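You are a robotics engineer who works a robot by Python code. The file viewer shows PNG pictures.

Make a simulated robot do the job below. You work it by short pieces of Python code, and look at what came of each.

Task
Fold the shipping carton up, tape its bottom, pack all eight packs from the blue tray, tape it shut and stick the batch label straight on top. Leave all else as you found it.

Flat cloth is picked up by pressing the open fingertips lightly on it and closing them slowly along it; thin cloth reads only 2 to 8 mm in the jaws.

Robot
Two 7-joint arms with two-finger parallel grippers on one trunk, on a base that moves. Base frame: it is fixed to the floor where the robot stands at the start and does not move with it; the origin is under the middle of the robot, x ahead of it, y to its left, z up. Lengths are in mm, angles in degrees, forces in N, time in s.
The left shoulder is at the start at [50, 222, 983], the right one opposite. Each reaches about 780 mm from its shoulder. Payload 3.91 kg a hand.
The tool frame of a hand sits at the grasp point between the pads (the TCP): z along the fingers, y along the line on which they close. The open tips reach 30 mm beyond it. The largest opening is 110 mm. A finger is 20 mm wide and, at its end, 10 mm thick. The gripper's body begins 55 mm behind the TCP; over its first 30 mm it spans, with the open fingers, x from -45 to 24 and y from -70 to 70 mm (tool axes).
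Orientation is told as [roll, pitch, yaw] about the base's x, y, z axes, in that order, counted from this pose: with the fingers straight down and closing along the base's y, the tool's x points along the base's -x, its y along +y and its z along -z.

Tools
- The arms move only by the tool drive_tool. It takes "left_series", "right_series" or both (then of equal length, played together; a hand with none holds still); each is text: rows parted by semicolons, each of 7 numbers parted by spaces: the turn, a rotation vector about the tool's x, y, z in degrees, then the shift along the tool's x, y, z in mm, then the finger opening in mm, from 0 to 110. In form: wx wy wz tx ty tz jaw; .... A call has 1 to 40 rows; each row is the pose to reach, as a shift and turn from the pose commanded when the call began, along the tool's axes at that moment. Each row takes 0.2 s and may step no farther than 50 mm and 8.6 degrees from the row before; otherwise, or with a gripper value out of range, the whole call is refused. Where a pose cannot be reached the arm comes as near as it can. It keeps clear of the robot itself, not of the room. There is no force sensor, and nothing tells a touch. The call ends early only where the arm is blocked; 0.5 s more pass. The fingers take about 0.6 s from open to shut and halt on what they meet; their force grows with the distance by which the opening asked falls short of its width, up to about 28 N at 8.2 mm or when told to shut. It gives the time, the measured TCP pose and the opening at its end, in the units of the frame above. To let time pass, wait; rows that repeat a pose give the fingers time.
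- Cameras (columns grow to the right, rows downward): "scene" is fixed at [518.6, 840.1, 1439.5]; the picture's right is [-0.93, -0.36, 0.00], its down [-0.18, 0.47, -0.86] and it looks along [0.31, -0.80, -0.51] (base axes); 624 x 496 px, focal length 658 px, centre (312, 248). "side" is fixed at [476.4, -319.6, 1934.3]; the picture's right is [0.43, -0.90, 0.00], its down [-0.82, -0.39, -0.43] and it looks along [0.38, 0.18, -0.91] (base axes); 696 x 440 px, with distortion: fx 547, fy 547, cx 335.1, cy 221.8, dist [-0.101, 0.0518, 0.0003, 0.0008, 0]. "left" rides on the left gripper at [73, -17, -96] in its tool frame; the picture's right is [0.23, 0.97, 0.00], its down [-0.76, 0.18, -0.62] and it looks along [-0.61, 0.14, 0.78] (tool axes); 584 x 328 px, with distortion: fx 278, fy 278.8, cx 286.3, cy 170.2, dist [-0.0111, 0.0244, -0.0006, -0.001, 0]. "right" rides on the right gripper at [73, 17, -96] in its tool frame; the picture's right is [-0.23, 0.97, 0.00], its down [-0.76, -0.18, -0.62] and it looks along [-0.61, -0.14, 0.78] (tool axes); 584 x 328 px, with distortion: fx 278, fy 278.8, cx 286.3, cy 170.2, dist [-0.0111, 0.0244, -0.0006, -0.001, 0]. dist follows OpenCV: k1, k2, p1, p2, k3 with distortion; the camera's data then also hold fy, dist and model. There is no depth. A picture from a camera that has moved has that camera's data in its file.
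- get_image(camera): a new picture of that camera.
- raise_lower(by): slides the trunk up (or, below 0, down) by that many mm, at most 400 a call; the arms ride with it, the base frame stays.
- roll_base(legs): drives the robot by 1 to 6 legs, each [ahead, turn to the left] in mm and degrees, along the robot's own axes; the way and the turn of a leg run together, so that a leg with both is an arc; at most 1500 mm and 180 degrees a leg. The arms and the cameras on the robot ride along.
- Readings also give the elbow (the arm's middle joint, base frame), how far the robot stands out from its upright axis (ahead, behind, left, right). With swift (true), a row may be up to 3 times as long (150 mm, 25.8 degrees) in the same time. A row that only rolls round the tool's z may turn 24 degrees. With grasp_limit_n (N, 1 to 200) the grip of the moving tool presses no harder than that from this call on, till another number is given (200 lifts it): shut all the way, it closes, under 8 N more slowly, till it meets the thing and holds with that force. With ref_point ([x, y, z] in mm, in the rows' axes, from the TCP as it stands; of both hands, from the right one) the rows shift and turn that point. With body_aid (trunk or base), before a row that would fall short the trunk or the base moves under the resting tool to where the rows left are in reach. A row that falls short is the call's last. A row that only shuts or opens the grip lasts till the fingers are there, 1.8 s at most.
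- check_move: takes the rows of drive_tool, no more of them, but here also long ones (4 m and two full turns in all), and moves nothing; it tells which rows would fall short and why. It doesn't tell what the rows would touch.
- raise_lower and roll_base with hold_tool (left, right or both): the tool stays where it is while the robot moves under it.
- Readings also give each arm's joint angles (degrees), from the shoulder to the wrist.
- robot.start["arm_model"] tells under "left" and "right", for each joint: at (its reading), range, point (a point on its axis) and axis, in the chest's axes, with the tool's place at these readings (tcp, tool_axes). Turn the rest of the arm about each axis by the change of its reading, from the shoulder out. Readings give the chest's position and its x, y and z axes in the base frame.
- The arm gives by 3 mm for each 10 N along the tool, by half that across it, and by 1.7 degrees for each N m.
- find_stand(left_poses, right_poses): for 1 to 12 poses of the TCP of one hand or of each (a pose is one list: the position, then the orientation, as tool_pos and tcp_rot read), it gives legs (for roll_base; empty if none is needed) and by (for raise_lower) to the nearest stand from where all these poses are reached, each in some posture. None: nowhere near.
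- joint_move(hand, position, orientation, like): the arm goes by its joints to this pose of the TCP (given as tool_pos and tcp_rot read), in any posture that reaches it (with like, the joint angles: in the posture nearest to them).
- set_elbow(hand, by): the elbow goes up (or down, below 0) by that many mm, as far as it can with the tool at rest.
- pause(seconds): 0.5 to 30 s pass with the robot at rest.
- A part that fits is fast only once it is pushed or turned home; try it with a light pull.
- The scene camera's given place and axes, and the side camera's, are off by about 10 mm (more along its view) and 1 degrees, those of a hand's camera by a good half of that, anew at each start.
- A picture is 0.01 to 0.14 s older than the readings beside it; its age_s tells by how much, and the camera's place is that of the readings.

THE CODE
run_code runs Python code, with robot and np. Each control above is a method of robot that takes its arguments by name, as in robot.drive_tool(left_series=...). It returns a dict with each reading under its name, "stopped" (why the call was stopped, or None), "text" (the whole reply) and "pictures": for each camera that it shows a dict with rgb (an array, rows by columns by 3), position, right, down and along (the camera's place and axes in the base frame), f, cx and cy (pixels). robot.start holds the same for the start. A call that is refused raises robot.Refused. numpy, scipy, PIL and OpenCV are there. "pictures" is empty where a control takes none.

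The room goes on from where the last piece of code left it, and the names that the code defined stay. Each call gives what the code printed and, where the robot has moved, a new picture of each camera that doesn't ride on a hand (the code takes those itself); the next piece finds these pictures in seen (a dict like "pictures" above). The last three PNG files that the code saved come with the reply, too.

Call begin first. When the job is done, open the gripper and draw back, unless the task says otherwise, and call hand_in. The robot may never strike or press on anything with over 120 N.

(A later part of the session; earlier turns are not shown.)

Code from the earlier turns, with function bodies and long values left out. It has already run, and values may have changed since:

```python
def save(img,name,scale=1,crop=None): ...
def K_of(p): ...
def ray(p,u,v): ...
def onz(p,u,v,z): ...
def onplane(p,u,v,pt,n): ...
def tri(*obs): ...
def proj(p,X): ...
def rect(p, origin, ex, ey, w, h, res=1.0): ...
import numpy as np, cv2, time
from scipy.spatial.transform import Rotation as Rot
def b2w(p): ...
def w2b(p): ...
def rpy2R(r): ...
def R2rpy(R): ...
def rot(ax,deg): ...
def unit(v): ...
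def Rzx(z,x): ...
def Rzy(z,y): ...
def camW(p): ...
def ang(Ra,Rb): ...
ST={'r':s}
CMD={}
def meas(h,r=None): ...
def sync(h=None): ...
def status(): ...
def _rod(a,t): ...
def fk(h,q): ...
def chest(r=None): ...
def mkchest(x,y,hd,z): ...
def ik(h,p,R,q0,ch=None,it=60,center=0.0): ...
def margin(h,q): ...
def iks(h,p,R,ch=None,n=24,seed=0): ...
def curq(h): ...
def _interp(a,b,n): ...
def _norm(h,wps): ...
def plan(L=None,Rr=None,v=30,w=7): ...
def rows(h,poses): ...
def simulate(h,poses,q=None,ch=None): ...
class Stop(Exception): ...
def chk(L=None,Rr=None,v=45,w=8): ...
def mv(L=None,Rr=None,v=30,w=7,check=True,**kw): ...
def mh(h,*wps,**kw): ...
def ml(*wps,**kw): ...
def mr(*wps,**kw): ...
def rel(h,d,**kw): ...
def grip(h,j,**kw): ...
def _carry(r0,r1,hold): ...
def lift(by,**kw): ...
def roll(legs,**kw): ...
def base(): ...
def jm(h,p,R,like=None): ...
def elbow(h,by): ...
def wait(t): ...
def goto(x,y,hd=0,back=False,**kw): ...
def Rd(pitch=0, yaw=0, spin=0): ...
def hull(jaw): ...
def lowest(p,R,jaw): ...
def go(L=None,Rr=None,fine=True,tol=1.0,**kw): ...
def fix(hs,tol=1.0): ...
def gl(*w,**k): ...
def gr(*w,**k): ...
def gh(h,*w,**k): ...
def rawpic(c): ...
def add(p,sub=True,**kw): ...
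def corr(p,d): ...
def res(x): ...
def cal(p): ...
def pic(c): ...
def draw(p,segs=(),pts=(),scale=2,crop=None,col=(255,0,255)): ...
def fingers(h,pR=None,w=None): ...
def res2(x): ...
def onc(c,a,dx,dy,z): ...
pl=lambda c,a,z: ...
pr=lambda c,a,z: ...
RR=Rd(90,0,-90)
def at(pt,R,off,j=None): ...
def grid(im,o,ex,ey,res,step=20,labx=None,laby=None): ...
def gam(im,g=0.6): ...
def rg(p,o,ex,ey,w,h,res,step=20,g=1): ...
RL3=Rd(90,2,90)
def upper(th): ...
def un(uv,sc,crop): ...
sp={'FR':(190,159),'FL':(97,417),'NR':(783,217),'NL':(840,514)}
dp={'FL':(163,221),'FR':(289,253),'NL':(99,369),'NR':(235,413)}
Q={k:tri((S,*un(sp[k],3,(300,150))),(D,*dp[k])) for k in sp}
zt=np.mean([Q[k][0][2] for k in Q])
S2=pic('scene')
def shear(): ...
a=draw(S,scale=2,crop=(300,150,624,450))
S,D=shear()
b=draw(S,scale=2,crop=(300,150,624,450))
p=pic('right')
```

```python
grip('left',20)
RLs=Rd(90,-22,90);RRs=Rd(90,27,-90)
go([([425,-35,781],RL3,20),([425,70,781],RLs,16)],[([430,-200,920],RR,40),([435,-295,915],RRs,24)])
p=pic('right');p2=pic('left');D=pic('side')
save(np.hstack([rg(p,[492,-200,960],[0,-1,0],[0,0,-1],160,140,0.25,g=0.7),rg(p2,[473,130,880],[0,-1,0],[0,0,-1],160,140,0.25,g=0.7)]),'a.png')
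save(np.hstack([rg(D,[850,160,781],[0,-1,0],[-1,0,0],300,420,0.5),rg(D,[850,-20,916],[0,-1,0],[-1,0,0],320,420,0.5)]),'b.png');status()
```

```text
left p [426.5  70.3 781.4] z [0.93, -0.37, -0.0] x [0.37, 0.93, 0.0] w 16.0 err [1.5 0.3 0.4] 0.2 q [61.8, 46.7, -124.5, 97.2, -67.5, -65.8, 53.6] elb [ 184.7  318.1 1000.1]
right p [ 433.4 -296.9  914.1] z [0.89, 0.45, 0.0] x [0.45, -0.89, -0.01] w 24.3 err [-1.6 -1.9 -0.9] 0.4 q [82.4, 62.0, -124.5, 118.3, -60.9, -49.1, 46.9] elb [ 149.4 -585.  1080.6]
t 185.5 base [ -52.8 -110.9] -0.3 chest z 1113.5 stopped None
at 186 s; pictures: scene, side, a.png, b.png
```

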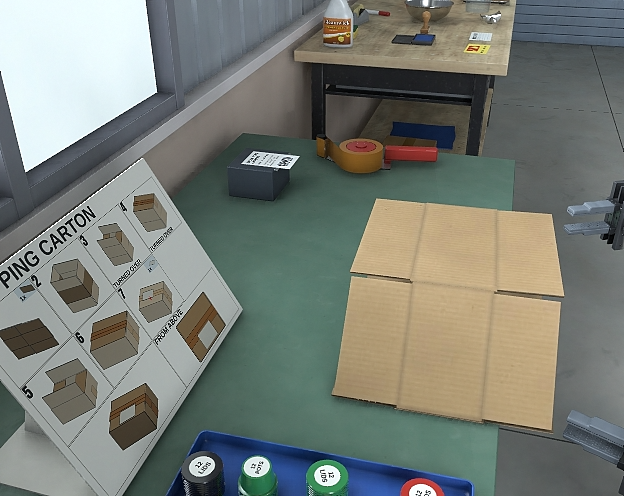

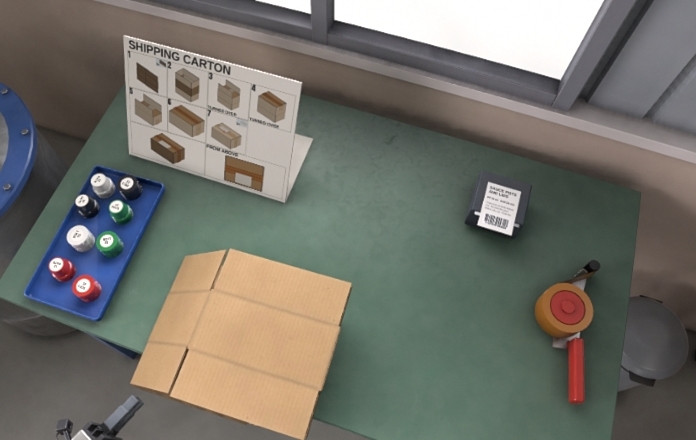

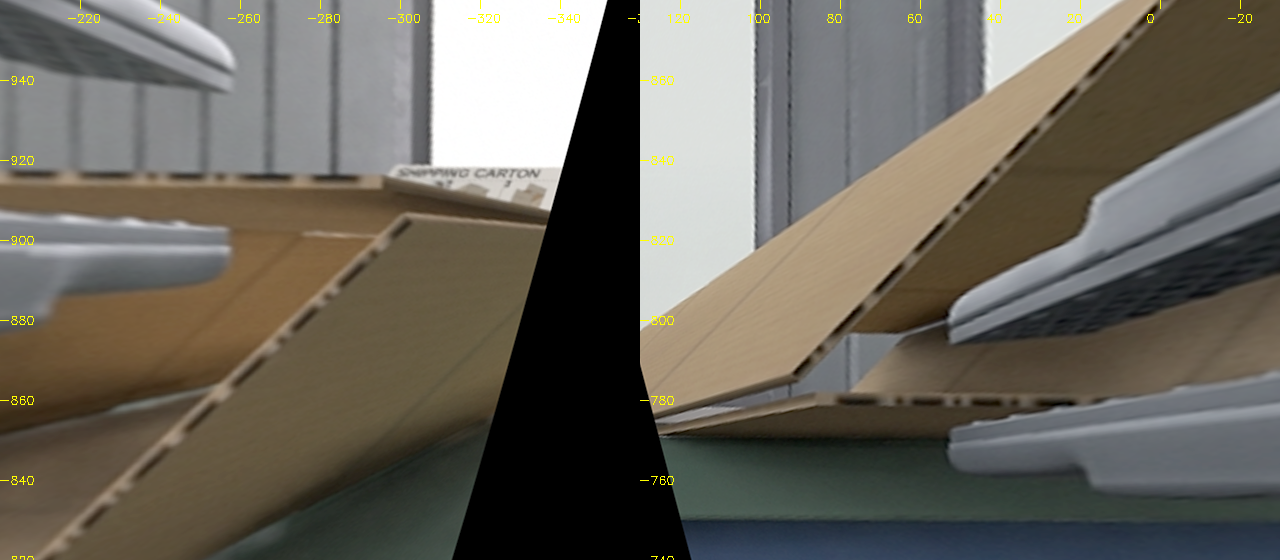

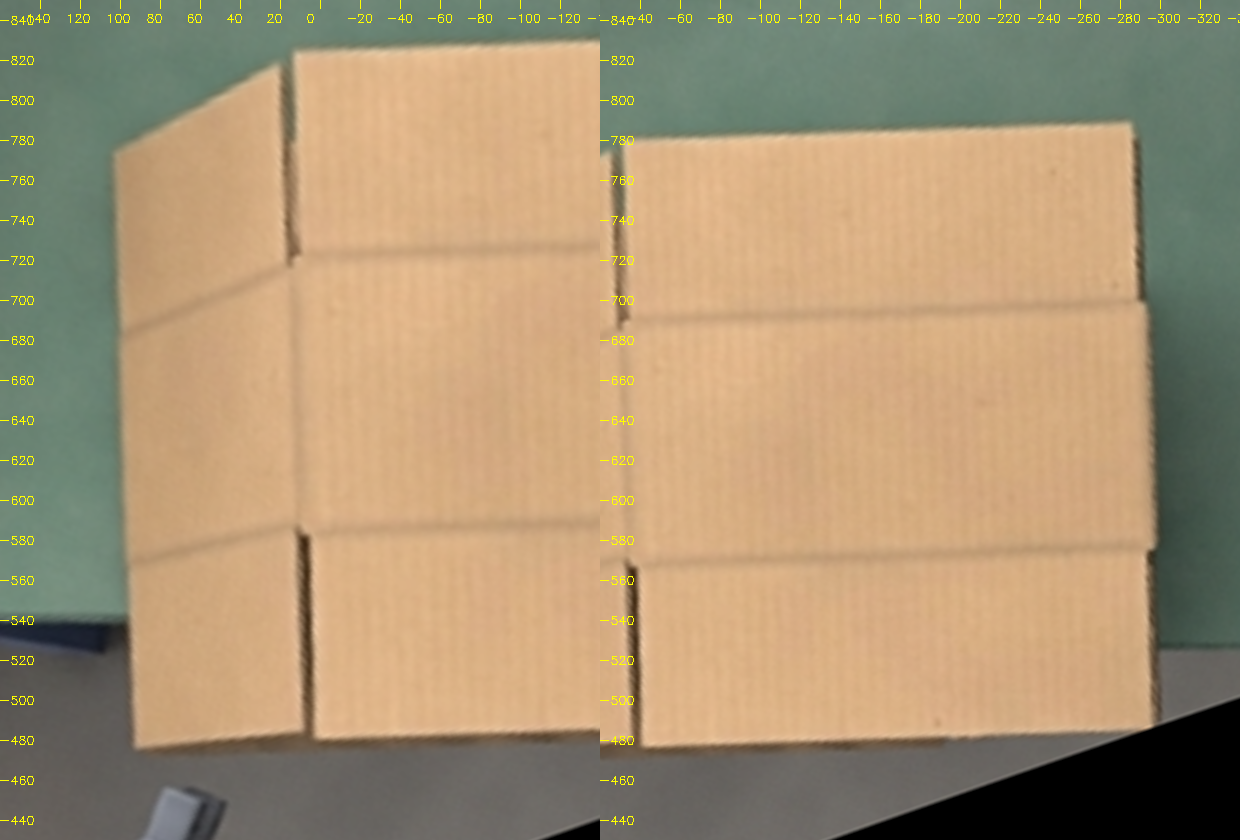

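```python
mv([([484,50,780.5],RLs,14)],[([494,-258,914],RRs,14)],v=10)
mv([(None,None,0)],[([494,-258,912],None,0)],v=10,check=False);mv([(None,None,0)]*3,[(None,None,0)]*3,check=False)
status()
A_=179.;eyc=rot('z',1.8)@np.array([0,1.,0]);ez=np.array([0,0,1.])
def offs(th): return A_*(-np.cos(np.radians(th))*eyc+np.sin(np.radians(th))*ez)
pL=CMD['left'][0].copy();dR=CMD['right'][0]-pL-offs(45.5)
sh=np.array([0,-110,2.])
mv([(pL+sh,)],[(pL+sh+dR+offs(45.5),)],v=15)
pL=pL+sh
def both(th,share=0.4):
    d=offs(th)-offs(45.5);l=pL-share*np.array([d[0],d[1],0]);return (l,),(l+dR+offs(th),)
T=[both(t) for t in range(50,151,10)]
print(chk([a for a,b in T],[b for a,b in T]));print(T[-1]);status()
```

```text
left p [485.6  52.4 781.6] z [0.93, -0.37, 0.01] x [0.37, 0.93, 0.0] w 2.8 err [1.6 2.4 1.1] 0.4 q [62.7, 39.8, -120.2, 86.5, -64.7, -59.5, 56.9] elb [210.5 291.5 994.7]
right p [ 492.2 -259.2  912.3] z [0.89, 0.45, 0.0] x [0.45, -0.89, 0.0] w 2.8 err [-1.8 -1.2  0.3] 0.2 q [80.9, 50.2, -119.3, 106.6, -54.6, -47.2, 47.1] elb [ 198.3 -555.1 1070.4]
t 189.5 base [ -52.8 -110.9] -0.3 chest z 1113.5 stopped None
every row is in reach
((array([ 487.5, -172.1,  782.5]),), (array([ 488.7, -199.8,  875.8]),))
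left p [484.3 -58.4 781.1] z [0.93, -0.37, 0.0] x [0.37, 0.93, 0.0] w 2.8 err [ 0.3  1.6 -1.4] 0.5 q [59.7, 25.0, -115.5, 83.4, -53.7, -62.2, 43.8] elb [235.3 222.2 964.7]
right p [ 490.5 -368.8  912.5] z [0.89, 0.46, 0.0] x [0.46, -0.89, -0.0] w 2.8 err [-3.5 -0.8 -1.5] 0.2 q [82.5, 64.8, -120.9, 101.9, -78.6, -38.4, 70.7] elb [ 137.8 -595.3 1084.9]
t 191.6 base [ -52.8 -111. ] -0.3 chest z 1113.9 stopped None
at 192 s; pictures: scene, side
```

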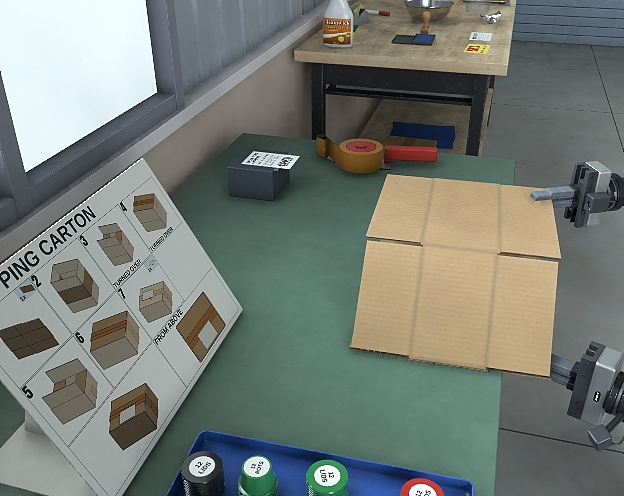

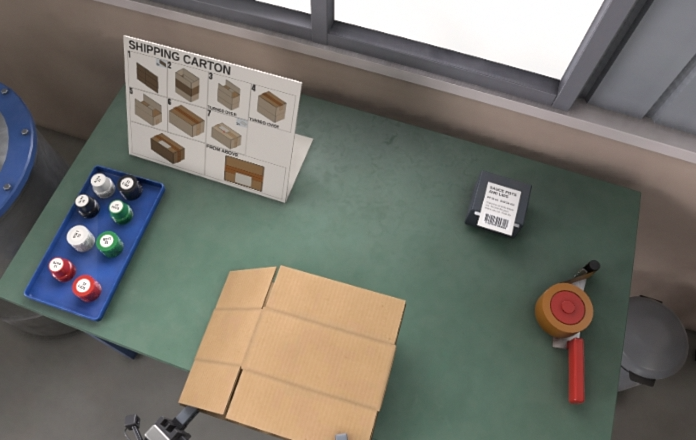

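```python
T=[both(t,0.2) for t in range(50,131,5)]
mv([a for a,b in T],[b for a,b in T],v=16);wait(3);status()
```

```text
left p [ 487.9 -106.4  782.2] z [0.93, -0.36, -0.0] x [0.36, 0.93, -0.0] w 2.8 err [ 2.3  1.7 -0.3] 0.9 q [58.7, 17.6, -113.5, 79.4, -49.5, -63.0, 39.5] elb [245.1 185.  952. ]
right p [ 486.5 -174.5  923.4] z [0.89, 0.45, 0.01] x [0.45, -0.89, 0.0] w 2.8 err [-1.4  1.2 -0.1] 0.6 q [82.1, 37.1, -118.4, 108.1, -40.2, -56.4, 35.7] elb [ 242.9 -498.4 1069.9]
t 198.5 base [ -52.8 -110.9] -0.3 chest z 1110.1 stopped None
at 198 s; pictures: scene, side
```

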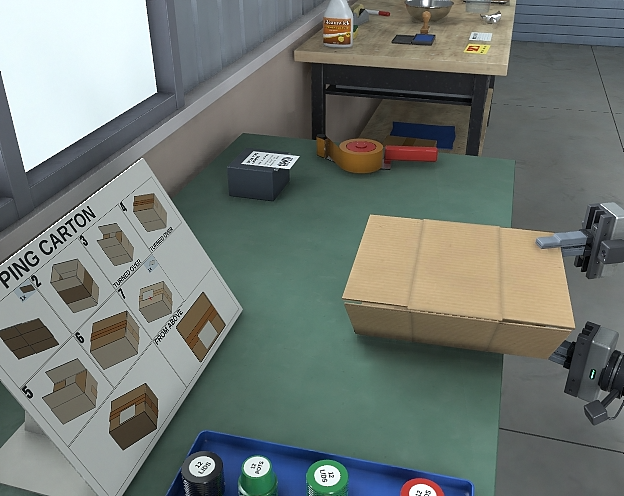

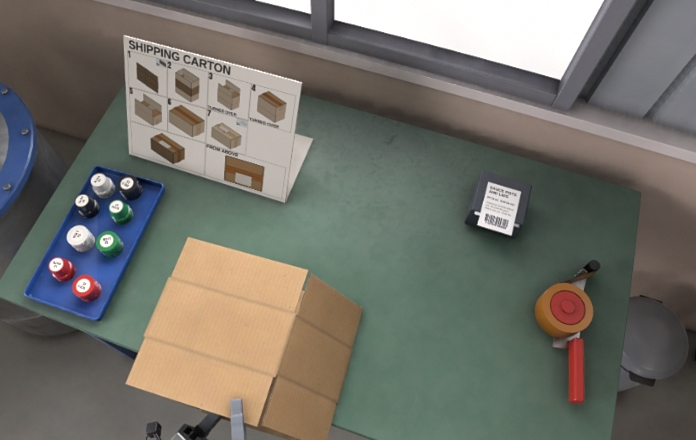

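```python
T=[both(t,0.2) for t in range(125,89,-5)]
mv([a for a,b in T],[b for a,b in T],v=16)
D1=pic('side');grip('right',30);wait(1.5);D2=pic('side')
save(np.hstack([rg(D1,[850,20,963],[0,-1,0],[-1,0,0],400,420,0.6),rg(D2,[850,20,963],[0,-1,0],[-1,0,0],400,420,0.6)]),'b.png');status()
```

```text
left p [484.4 -85.3 782.5] z [0.93, -0.37, 0.0] x [0.37, 0.93, -0.0] w 2.8 err [-0.4 -0.2 -0. ] 0.1 q [58.8, 20.6, -115.3, 80.1, -52.4, -62.6, 43.0] elb [242.2 199.2 960.8]
right p [ 488.9 -268.1  965.7] z [0.89, 0.45, 0.01] x [0.45, -0.89, -0.0] w 30.1 err [-2.  -0.4  0.4] 0.4 q [86.5, 55.7, -117.3, 113.1, -48.4, -42.8, 41.9] elb [ 180.5 -569.5 1098.7]
t 202.6 base [ -52.8 -110.9] -0.3 chest z 1120.6 stopped None
at 203 s; pictures: scene, side, b.png
```

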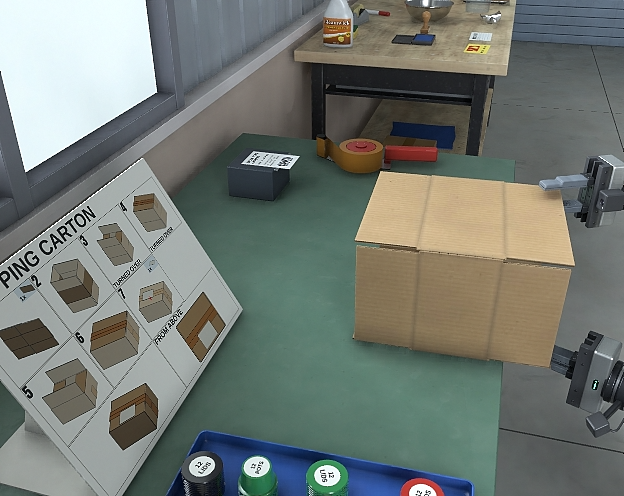

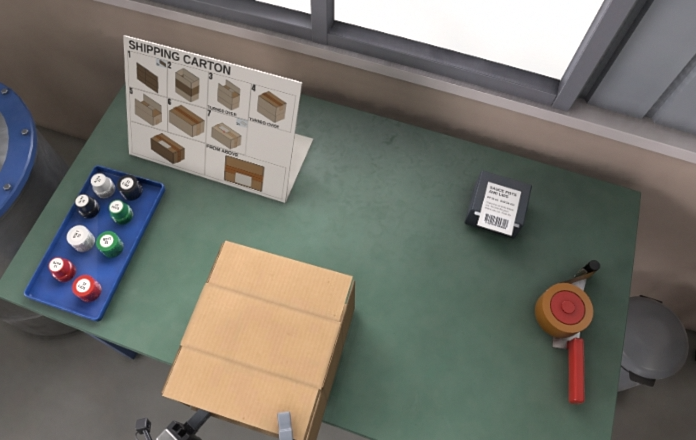

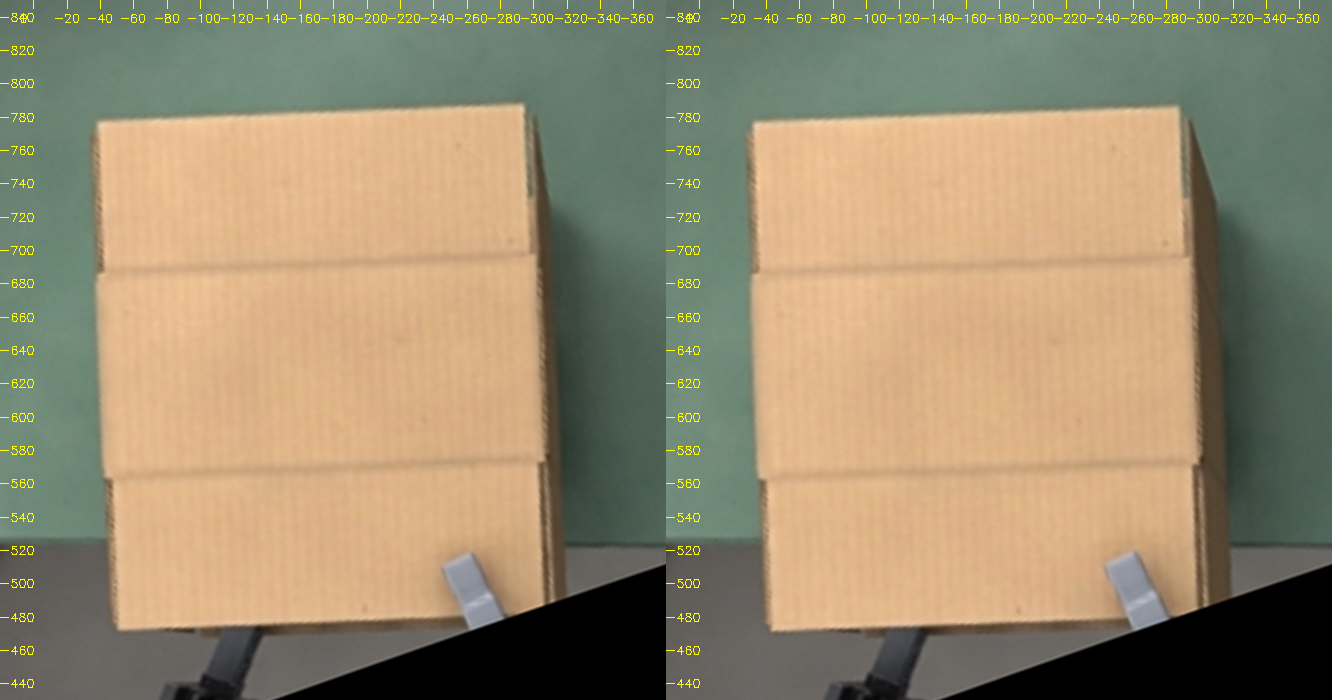

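```python
sync()
mr(([489,-262,964.5],RRs,14),v=5);grip('right',0)
fix(['left','right'],5)
print(ST['r']['right_width'])
lift(105);status()
# tube frame
ex=rot('z',1.8)@np.array([1.,0,0])
Tc=np.array([473.5,-174.,0])+152*ex;Tc[2]=(CMD['left'][0][2]+CMD['right'][0][2])/2;TR=rot('z',1.8)
REL={h:(TR.T@(CMD[h][0]-Tc),TR.T@CMD[h][1]) for h in CMD}
def hands(c,R): return tuple((np.array(c,float)+R@REL[h][0],R@REL[h][1]) for h in('left','right'))
print(Tc,REL['left'][0],REL['right'][0])
T=[hands(Tc+(np.array([440,-125,975])-Tc)*k/6,rot('z',1.8*(1-k/6))@rot('y',15*k)) for k in range(1,7)]
print(chk([a for a,b in T],[b for a,b in T]))
for h,i in(('left',0),('right',1)): print(simulate(h,[t[i] for t in T]))
```

```text
2.8
left p [484.5 -85.  885.3] z [0.93, -0.37, -0.0] x [0.37, 0.93, 0.0] w 2.8 err [0. 0. 0.] 0.0 q [59.0, 20.6, -115.5, 80.3, -52.3, -62.7, 43.0] elb [ 239.6  198.3 1066.4]
right p [ 490.7 -263.  1068.5] z [0.89, 0.46, -0.0] x [0.46, -0.89, -0.01] w 2.8 err [0. 0. 0.] 0.0 q [86.6, 54.5, -117.3, 112.8, -47.2, -42.9, 41.4] elb [ 181.8 -565.6 1200.9]
t 206.1 base [ -52.7 -110.9] -0.3 chest z 1223.1 stopped None
[ 625.4 -169.2  976.9] [-138.2   88.6  -91.6] [-137.6  -89.5   91.6]
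every row is in reach
(np.float64(0.3), 13.0, array([107. ,  43. , -98. , 111.7, 112.4, -67. , -24.2]), array([ 221.8,  299.8, 1288. ]))
(np.float64(0.3), 1.0, array([ 110. ,   19.2, -121. ,   54.5,  142.9,  -71.9,  -66.9]), array([ 270.7, -415. , 1311.4]))
at 206 s; pictures: scene, side
```

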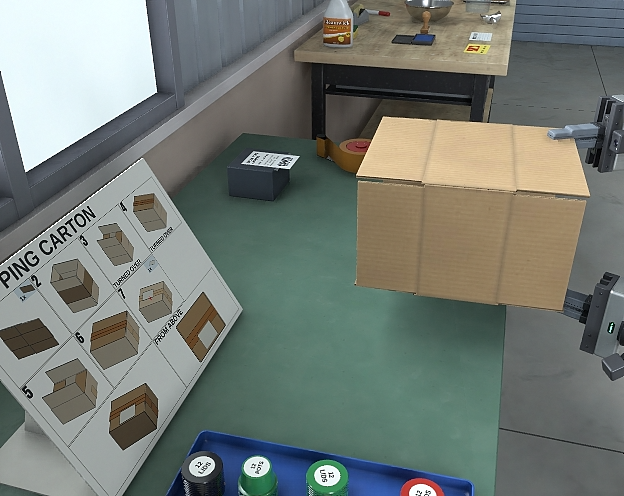

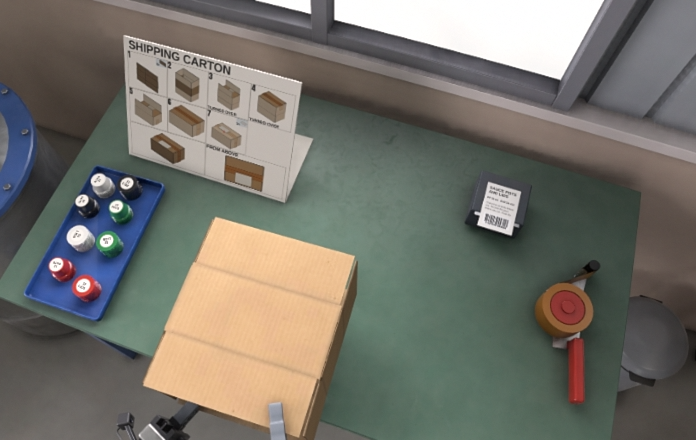

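```python
def tubepath(c0,R0,c1,R1,n):
    rv=Rot.from_matrix(R1@R0.T).as_rotvec()
    T=[hands(np.array(c0)+(np.array(c1)-np.array(c0))*k/n,Rot.from_rotvec(rv*k/n).as_matrix()@R0) for k in range(1,n+1)]
    return [a for a,b in T],[b for a,b in T]
c1=np.array([440,-125,975.]);R1=rot('y',90)
La,Ra=tubepath(Tc,TR,c1,R1,30)
mv(La[:15],Ra[:15]);status()
mv(La[15:],Ra[15:]);status()
```

```text
left p [ 369.5  -60.9 1010.9] z [0.66, -0.39, -0.65] x [0.28, 0.92, -0.28] w 2.8 err [0.6 0.4 1.4] 0.5 q [86.9, 41.4, -108.1, 131.1, 23.7, -59.4, 13.0] elb [ 240.   293.2 1204.3]
right p [ 501.4 -236.1 1137.1] z [0.64, 0.44, -0.63] x [0.31, -0.9, -0.31] w 2.8 err [-0.2  2.1 -0.3] 0.8 q [136.1, 32.7, -146.4, 106.5, 81.3, -11.5, -18.1] elb [ 187.9 -486.5 1397.5]
t 210.2 base [ -52.8 -110.9] -0.3 chest z 1225.2 stopped None
left p [ 347.5  -35.5 1115.1] z [0.0, -0.41, -0.91] x [0.0, 0.91, -0.41] w 2.8 err [-0.9  0.9  1.9] 0.3 q [105.3, 43.5, -96.1, 112.0, 111.4, -67.8, -24.1] elb [ 223.3  302.  1281.6]
right p [ 530.8 -212.2 1113.8] z [0.0, 0.42, -0.91] x [-0.01, -0.91, -0.42] w 2.8 err [-0.8  2.3  1.2] 0.6 q [108.0, 21.0, -115.4, 56.5, 136.7, -72.2, -63.8] elb [ 270.7 -420.6 1305.6]
t 213.8 base [ -52.8 -110.9] -0.3 chest z 1225.4 stopped None
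at 214 s; pictures: scene, side
```

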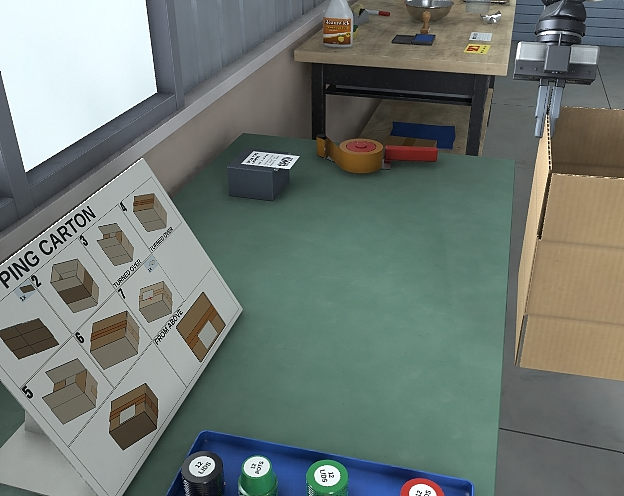

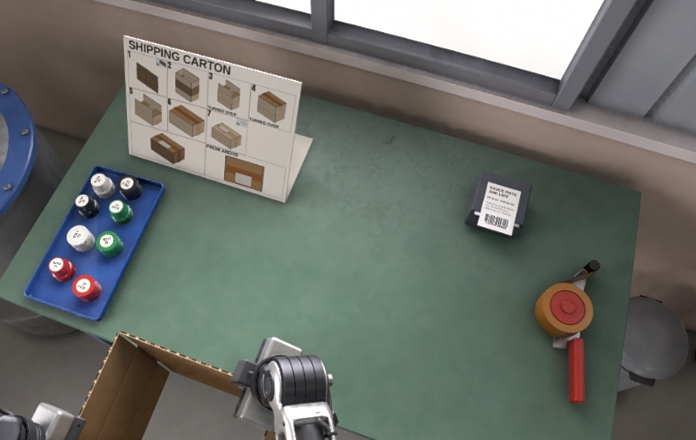

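```python
b0=base()
roll([[0,-50],[250,0],[0,50],[150,0]])
b1=base();status()
def tube_from_hands():
    cs=[];Rs=[]
    for h in('left','right'):
        p,R=meas(h);Rt=R@REL[h][1].T;Rs.append(Rt);cs.append(p-Rt@REL[h][0])
    Rm=Rot.from_matrix(Rs).mean().as_matrix();return np.mean(cs,0),Rm,cs
c1,R1,cs=tube_from_hands();print(c1,cs,Rot.from_matrix(R1@rot('y',-90)).as_euler('xyz',degrees=True))
c2=np.array([715,-300,960.]);R2=rot('z',-90)@rot('y',90)
La,Ra=tubepath(c1,R1,c2,R2,18)
print(chk(La,Ra));print(simulate('left',La),simulate('right',Ra))
```

```text
left p [ 659.6 -225.4 1114.6] z [0.0, -0.41, -0.91] x [0.0, 0.91, -0.41] w 2.8 err [0. 0. 0.] 0.0 q [105.4, 43.5, -96.0, 112.2, 111.1, -67.9, -23.8] elb [ 532.8  109.3 1283.1]
right p [ 841.5 -403.5 1112.8] z [0.0, 0.43, -0.9] x [-0.0, -0.9, -0.43] w 2.8 err [0. 0. 0.] 0.0 q [107.7, 21.2, -114.9, 56.4, 136.4, -72.3, -64.0] elb [ 585.7 -614.8 1303.9]
t 221.4 base [ 259.9 -304. ] 0.2 chest z 1224.7 stopped None
[ 751.3 -314.3  975.6] [array([ 751.8, -314.2,  977. ]), array([ 750.8, -314.4,  974.3])] [-0.1 -0.4  0.1]
every row is in reach
(np.float64(0.3), 1.0, array([  97.7,   -7.2, -117.8,   12.5,  127.5, -114. , -160.1]), array([ 601.2, -135.3, 1254.6])) (np.float64(0.2), 1.0, array([ 154.4,    9.4, -141.3,  132.3,   99.4,  -34.8,   99.9]), array([ 451.7, -561.1, 1484.4]))
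at 221 s; pictures: scene, side
```

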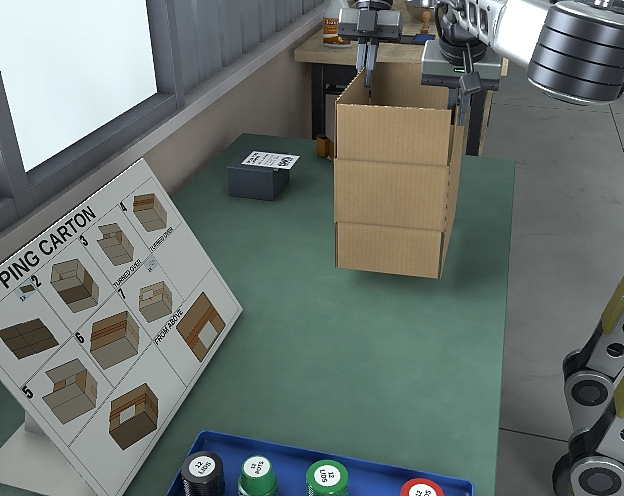

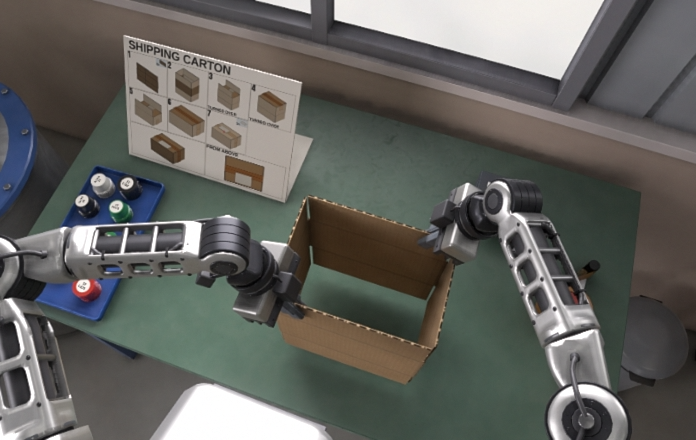

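```python
c2=np.array([722,-300,940.]);R2=rot('y',90)
La,Ra=tubepath(c1,R1,c2,R2,5);mv(La,Ra)
S=pic('scene')
for z in (934,931.5,930):
    l,r_=hands([722,-300,z],R2);mv([l],[r_],check=False);print(z,tube_from_hands()[2])
save(np.hstack([draw(S,scale=4,crop=(320,220,480,320)),draw(pic('scene'),scale=4,crop=(320,220,480,320))]),'a.png')
```

```text
934 [array([ 720.1, -301. ,  935.1]), array([ 721.1, -299.7,  937.1])]
931.5 [array([ 720.8, -300.3,  934.8]), array([ 721.2, -299.7,  936.5])]
930 [array([ 720.6, -300.3,  934.7]), array([ 721.2, -300. ,  936.4])]
at 225 s; pictures: scene, side, a.png
```

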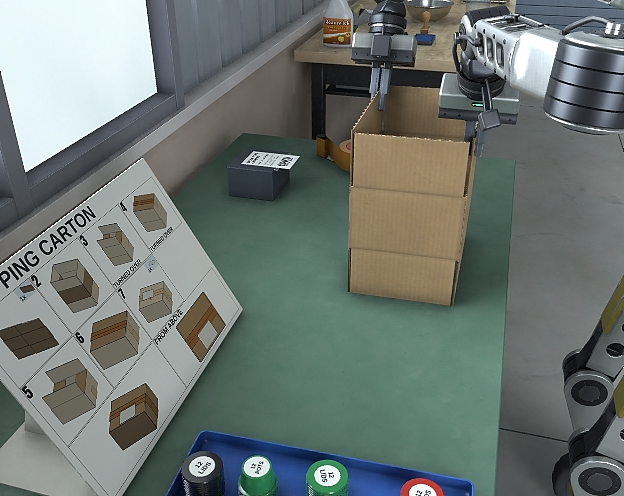

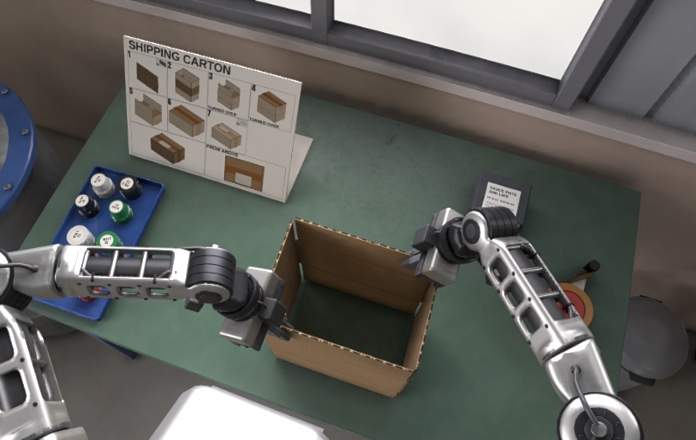

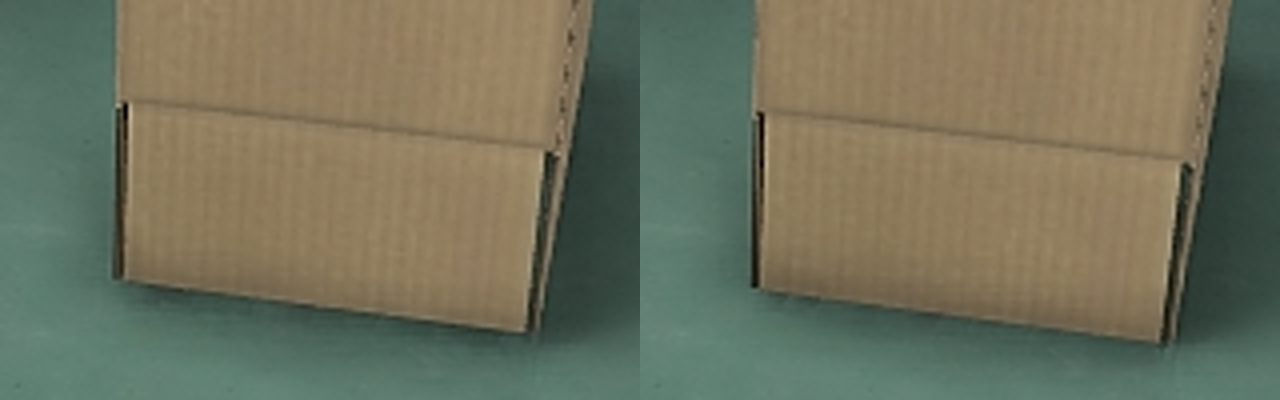

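```python
l,r_=hands([722,-300,934.5],R2);mv([l],[r_],check=False)
mv([(None,None,24)]*3,[(None,None,24)]*3,check=False)
go([(meas('left')[0]+[0,30,65],),([660,-90,1140],Rd(0,0,90)@rot('y',0),0)],[(meas('right')[0]+[0,-30,65],),([722,-520,1140],Rd(0,0,-90),0)],fine=False)
status()
D=pic('side');S=pic('scene')
save(rg(D,[860,-130,1084],[0,-1,0],[-1,0,0],340,280,0.35),'a.png');save(draw(S,scale=4,crop=(330,60,500,320)),'b.png')
```

```text
left p [ 659.6  -90.  1140.1] z [-0.0, 0.0, -1.0] x [0.0, 1.0, 0.0] w 0.1 err [-0.4 -0.   0.1] 0.2 q [114.2, 52.3, -99.6, 111.1, 107.3, -93.9, -32.0] elb [ 495.7  141.7 1303.8]
right p [ 722.3 -521.3 1140.2] z [0.0, 0.0, -1.0] x [-0.0, -1.0, -0.0] w 0.0 err [ 0.3 -1.3  0.2] 0.2 q [127.7, 41.3, -123.3, 95.6, 116.9, -81.7, -45.7] elb [ 503.6 -708.7 1360.4]
t 228.9 base [ 261.4 -300.7] 0.2 chest z 1226.8 stopped None
at 229 s; pictures: scene, side, a.png, b.png
```

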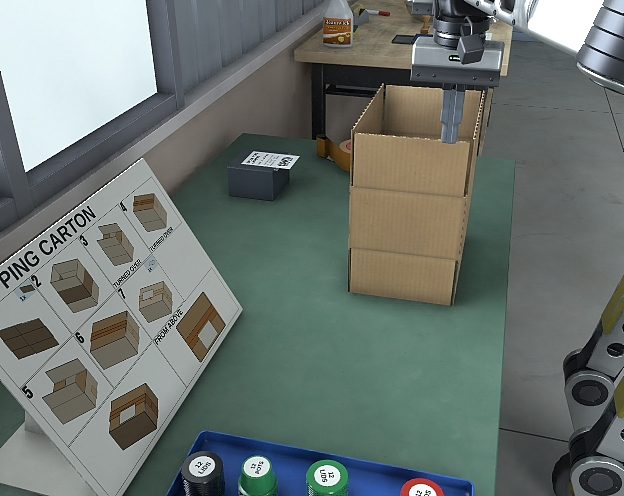

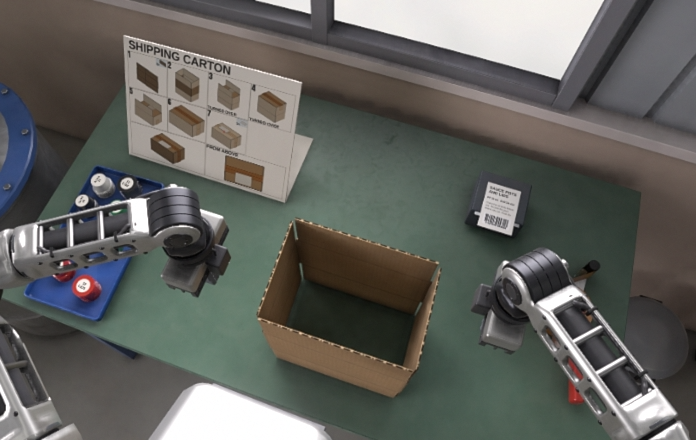

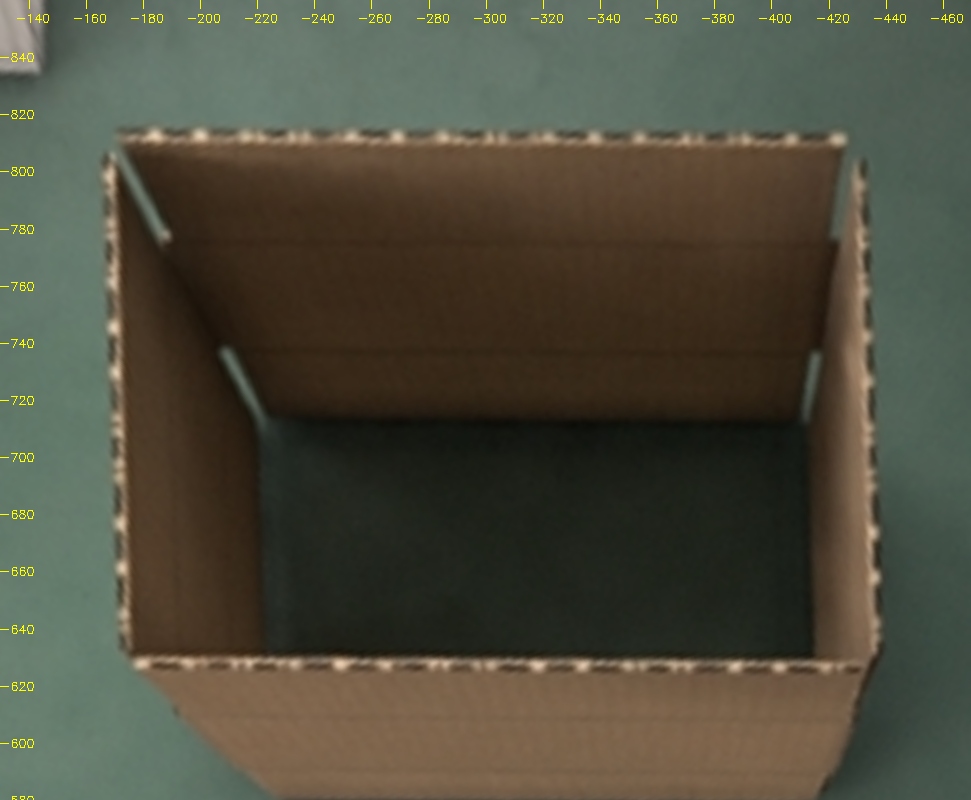

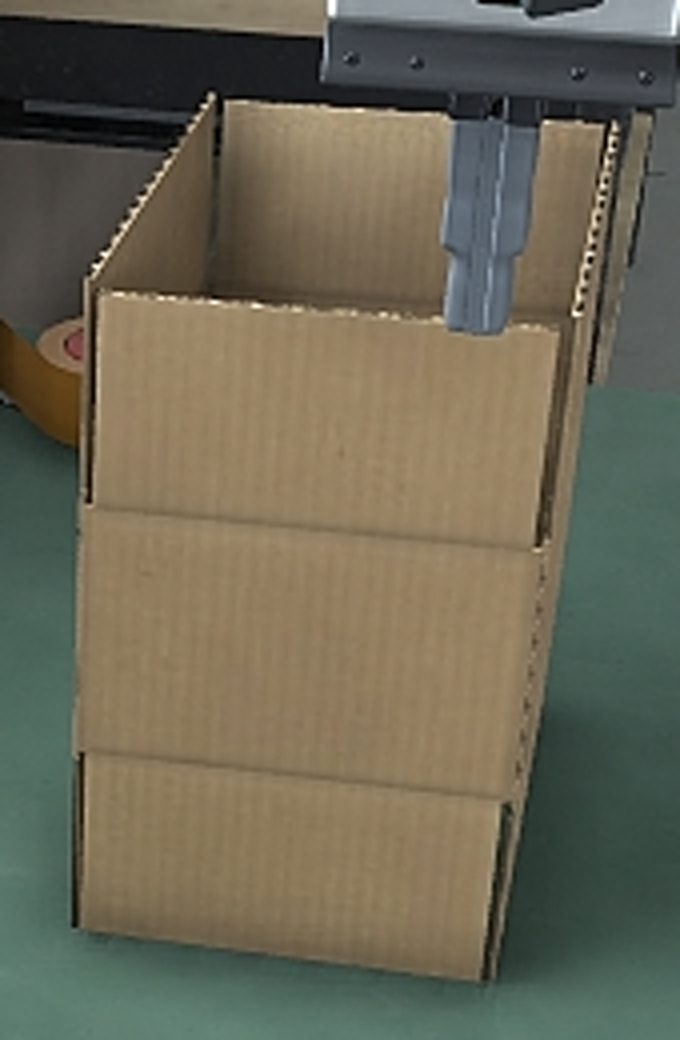

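```python
def flap_pose(hinge,inw,alpha,rho,tilt,jaw=0,t=3.3):
    """hand with tool x outward; tip touches the outer face of a flap folded by alpha (0=upright)"""
    inw=unit(inw);ez=np.array([0,0,1.]);a=np.radians(alpha);tl=np.radians(tilt)
    d=inw*np.sin(a)+ez*np.cos(a);n=-inw*np.cos(a)+ez*np.sin(a)
    R=Rzx(-ez*np.cos(tl)+inw*np.sin(tl),-inw)
    tipc=np.array(hinge)+d*rho+n*t           # inner tip edge
    oe=R[:,0]*20;pen=min(0,oe@n)
    tipc=tipc-pen*n
    return (tipc-R@np.array([-10,0,30.]),R,jaw)
hL=np.array([718.5,-172.7,989.]);hR=np.array([718,-432.3,989.])
iL=rot('z',2)@np.array([0,-1.,0]);iR=-iL
def pre(P,d): return (P[0]+np.array(d,float),P[1],P[2])
aL=flap_pose(hL,iL,0,66,20);aR=flap_pose(hR,iR,0,66,20)
go([pre(aL,-iL*25+[0,0,60]),pre(aL,-iL*12)],[pre(aR,-iR*25+[0,0,60]),pre(aR,-iR*12)])
al=list(range(0,61,6))
mv([flap_pose(hL,iL,a,66,20) for a in al],[flap_pose(hR,iR,a,66,20) for a in al],v=8);status()
```

```text
left p [ 718.4 -208.3 1051. ] z [0.01, -0.34, -0.94] x [-0.04, 0.94, -0.34] w 0.1 err [-1.4  0.2  1.4] 0.3 q [98.1, 39.1, -100.2, 99.2, 105.8, -66.5, -31.3] elb [ 552.7   94.1 1256.7]
right p [ 715.7 -399.1 1051.4] z [-0.01, 0.35, -0.94] x [0.03, -0.94, -0.35] w 0.0 err [-1.  -2.6  1.8] 0.5 q [111.1, 36.3, -117.8, 99.1, 118.8, -57.0, -41.4] elb [ 547.4 -687.  1309.3]
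t 234.6 base [ 261.4 -300.7] 0.2 chest z 1226.2 stopped None
at 235 s; pictures: scene, side
```

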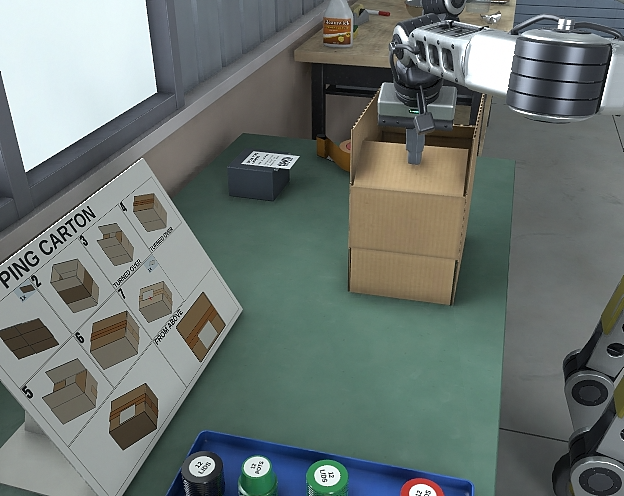

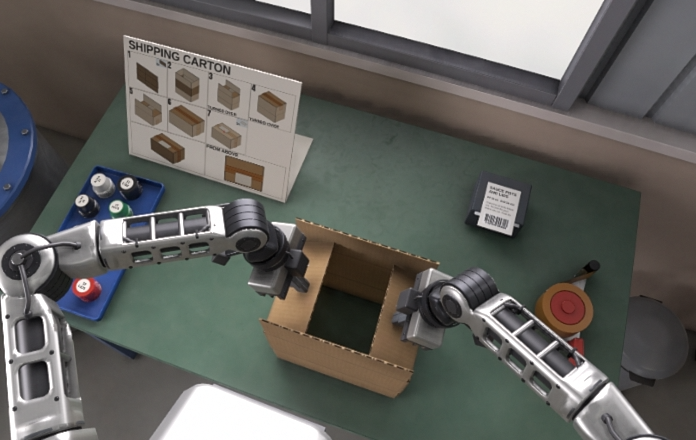

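```python
al=list(range(66,121,6))
mv([flap_pose(hL,iL,a,66,20) for a in al],[flap_pose(hR,iR,a,66,20) for a in al],v=8);wait(2);status()
S1=pic('scene')
al=list(range(114,59,-6))
mv([flap_pose(hL,iL,a,66,20) for a in al]+[pre(flap_pose(hL,iL,60,66,20),[0,30,100])],[flap_pose(hR,iR,a,66,20) for a in al]+[pre(flap_pose(hR,iR,60,66,20),[0,-30,100])],v=20)
p1=pic('left');p2=pic('right');S=pic('scene')
save(np.hstack([draw(S1,scale=4,crop=(330,60,500,320)),draw(S,scale=4,crop=(330,60,500,320))]),'a.png');save(np.vstack([p1['rgb'],p2['rgb']]),'b.png',2)
```

```text
left p [ 719.1 -219.2 1000.6] z [0.02, -0.35, -0.94] x [-0.03, 0.94, -0.35] w 0.1 err [-1.   0.3  3.7] 0.5 q [94.3, 36.6, -104.6, 97.9, 102.2, -59.6, -31.2] elb [ 560.9   80.1 1237.5]
right p [ 715.7 -387.8  999. ] z [-0.01, 0.35, -0.94] x [0.03, -0.94, -0.35] w 0.0 err [-0.7 -2.3  2.1] 0.6 q [106.2, 32.5, -121.4, 97.4, 116.2, -49.9, -41.1] elb [ 565.4 -669.4 1288.3]
t 239.1 base [ 261.4 -300.7] 0.2 chest z 1225.9 stopped None
at 243 s; pictures: scene, side, a.png, b.png
```

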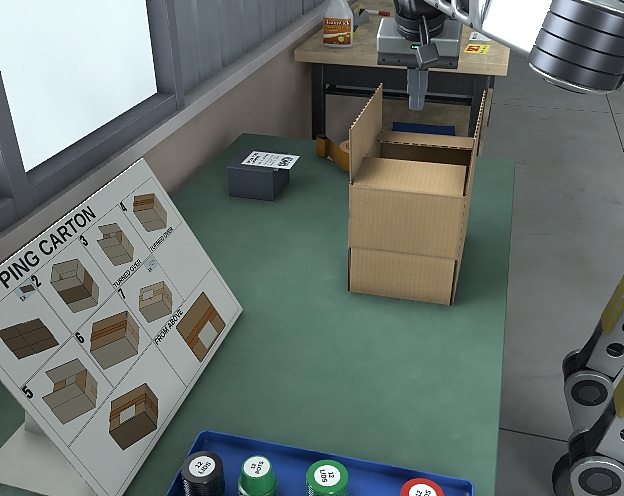

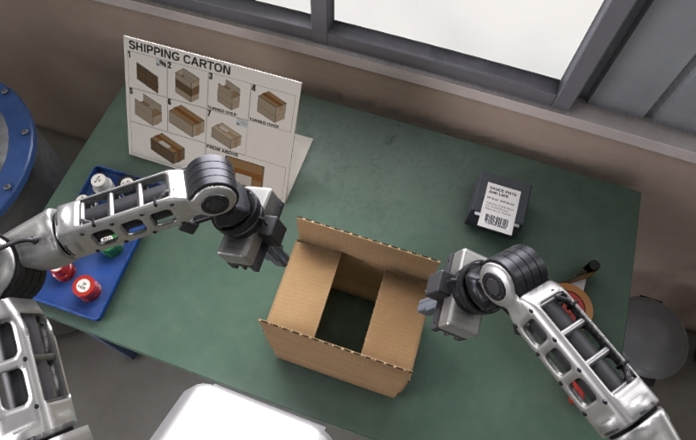

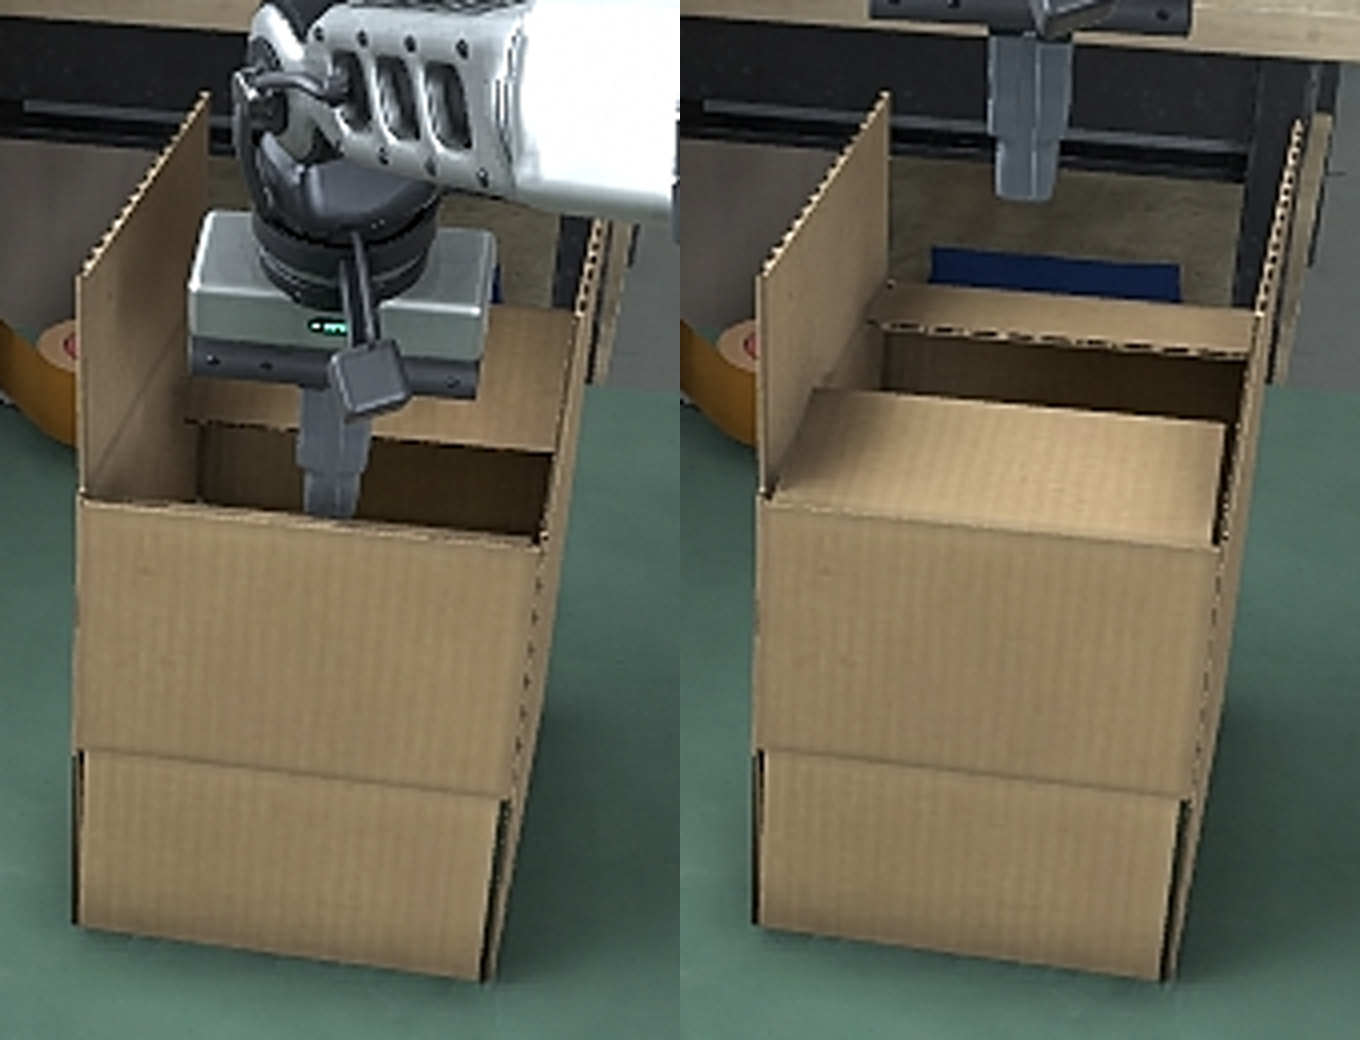

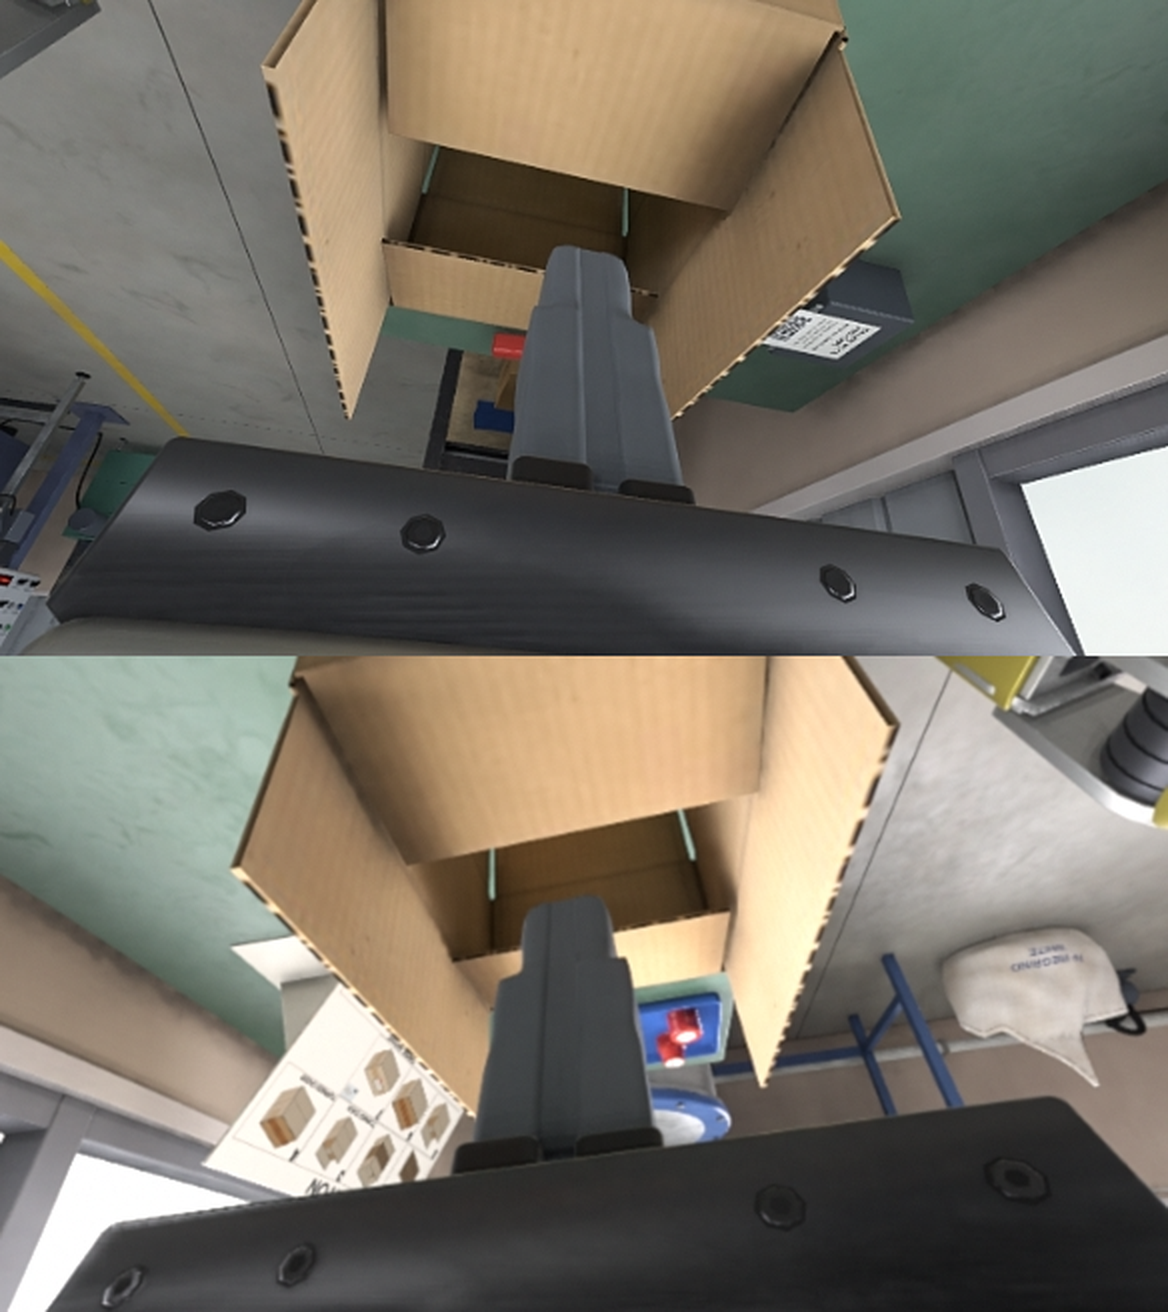

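```python
print(tri((S,*un((544,425),4,(330,60))),(p1,195,66)), tri((p1,192,120),(p2,377,68+0)) )
D=pic('side');save(rg(D,[860,-130,1084],[0,-1,0],[-1,0,0],340,280,0.35),'a.png')
Rl=Rzx([0,0,-1],[0,1,0]);Rr_=Rzx([0,0,-1],[0,-1,0])
Tc=np.array([720,-302.5,931.]);TR=np.eye(3)
gL=np.array([813,-240,1073.]);gR=np.array([627,-365,1073.])
REL={'left':(gL-Tc,Rl),'right':(gR-Tc,Rr_)}
La,Ra=tubepath(Tc+[0,0,12],TR,np.array([722,-300,943.]),rot('z',90),18)
print(chk([(gL+[0,0,70],Rl,30),(gL,Rl)]+La,[(gR+[0,0,70],Rr_,30),(gR,Rr_)]+Ra))
print(simulate('left',[(gL,Rl)]+La),simulate('right',[(gR,Rr_)]+Ra))
```

```text
(array([ 638.9, -263.1, 1001.3]), [0.4, 0.4]) (array([ 632.5, -347.2,  999.5]), [0.7, 0.7])
every row is in reach
(np.float64(0.3), 28.7, array([ 116.2,   30.4, -111.5,  108.9,  109.3,  -76.3,   71.9]), array([ 554.2,   54.8, 1336.9])) (np.float64(0.3), 26.1, array([ 108.6,   18.5, -110.9,   73.7,  111.3,  -81.4, -129.7]), array([ 587.6, -601.1, 1311. ]))
at 243 s; pictures: scene, side, a.png
```

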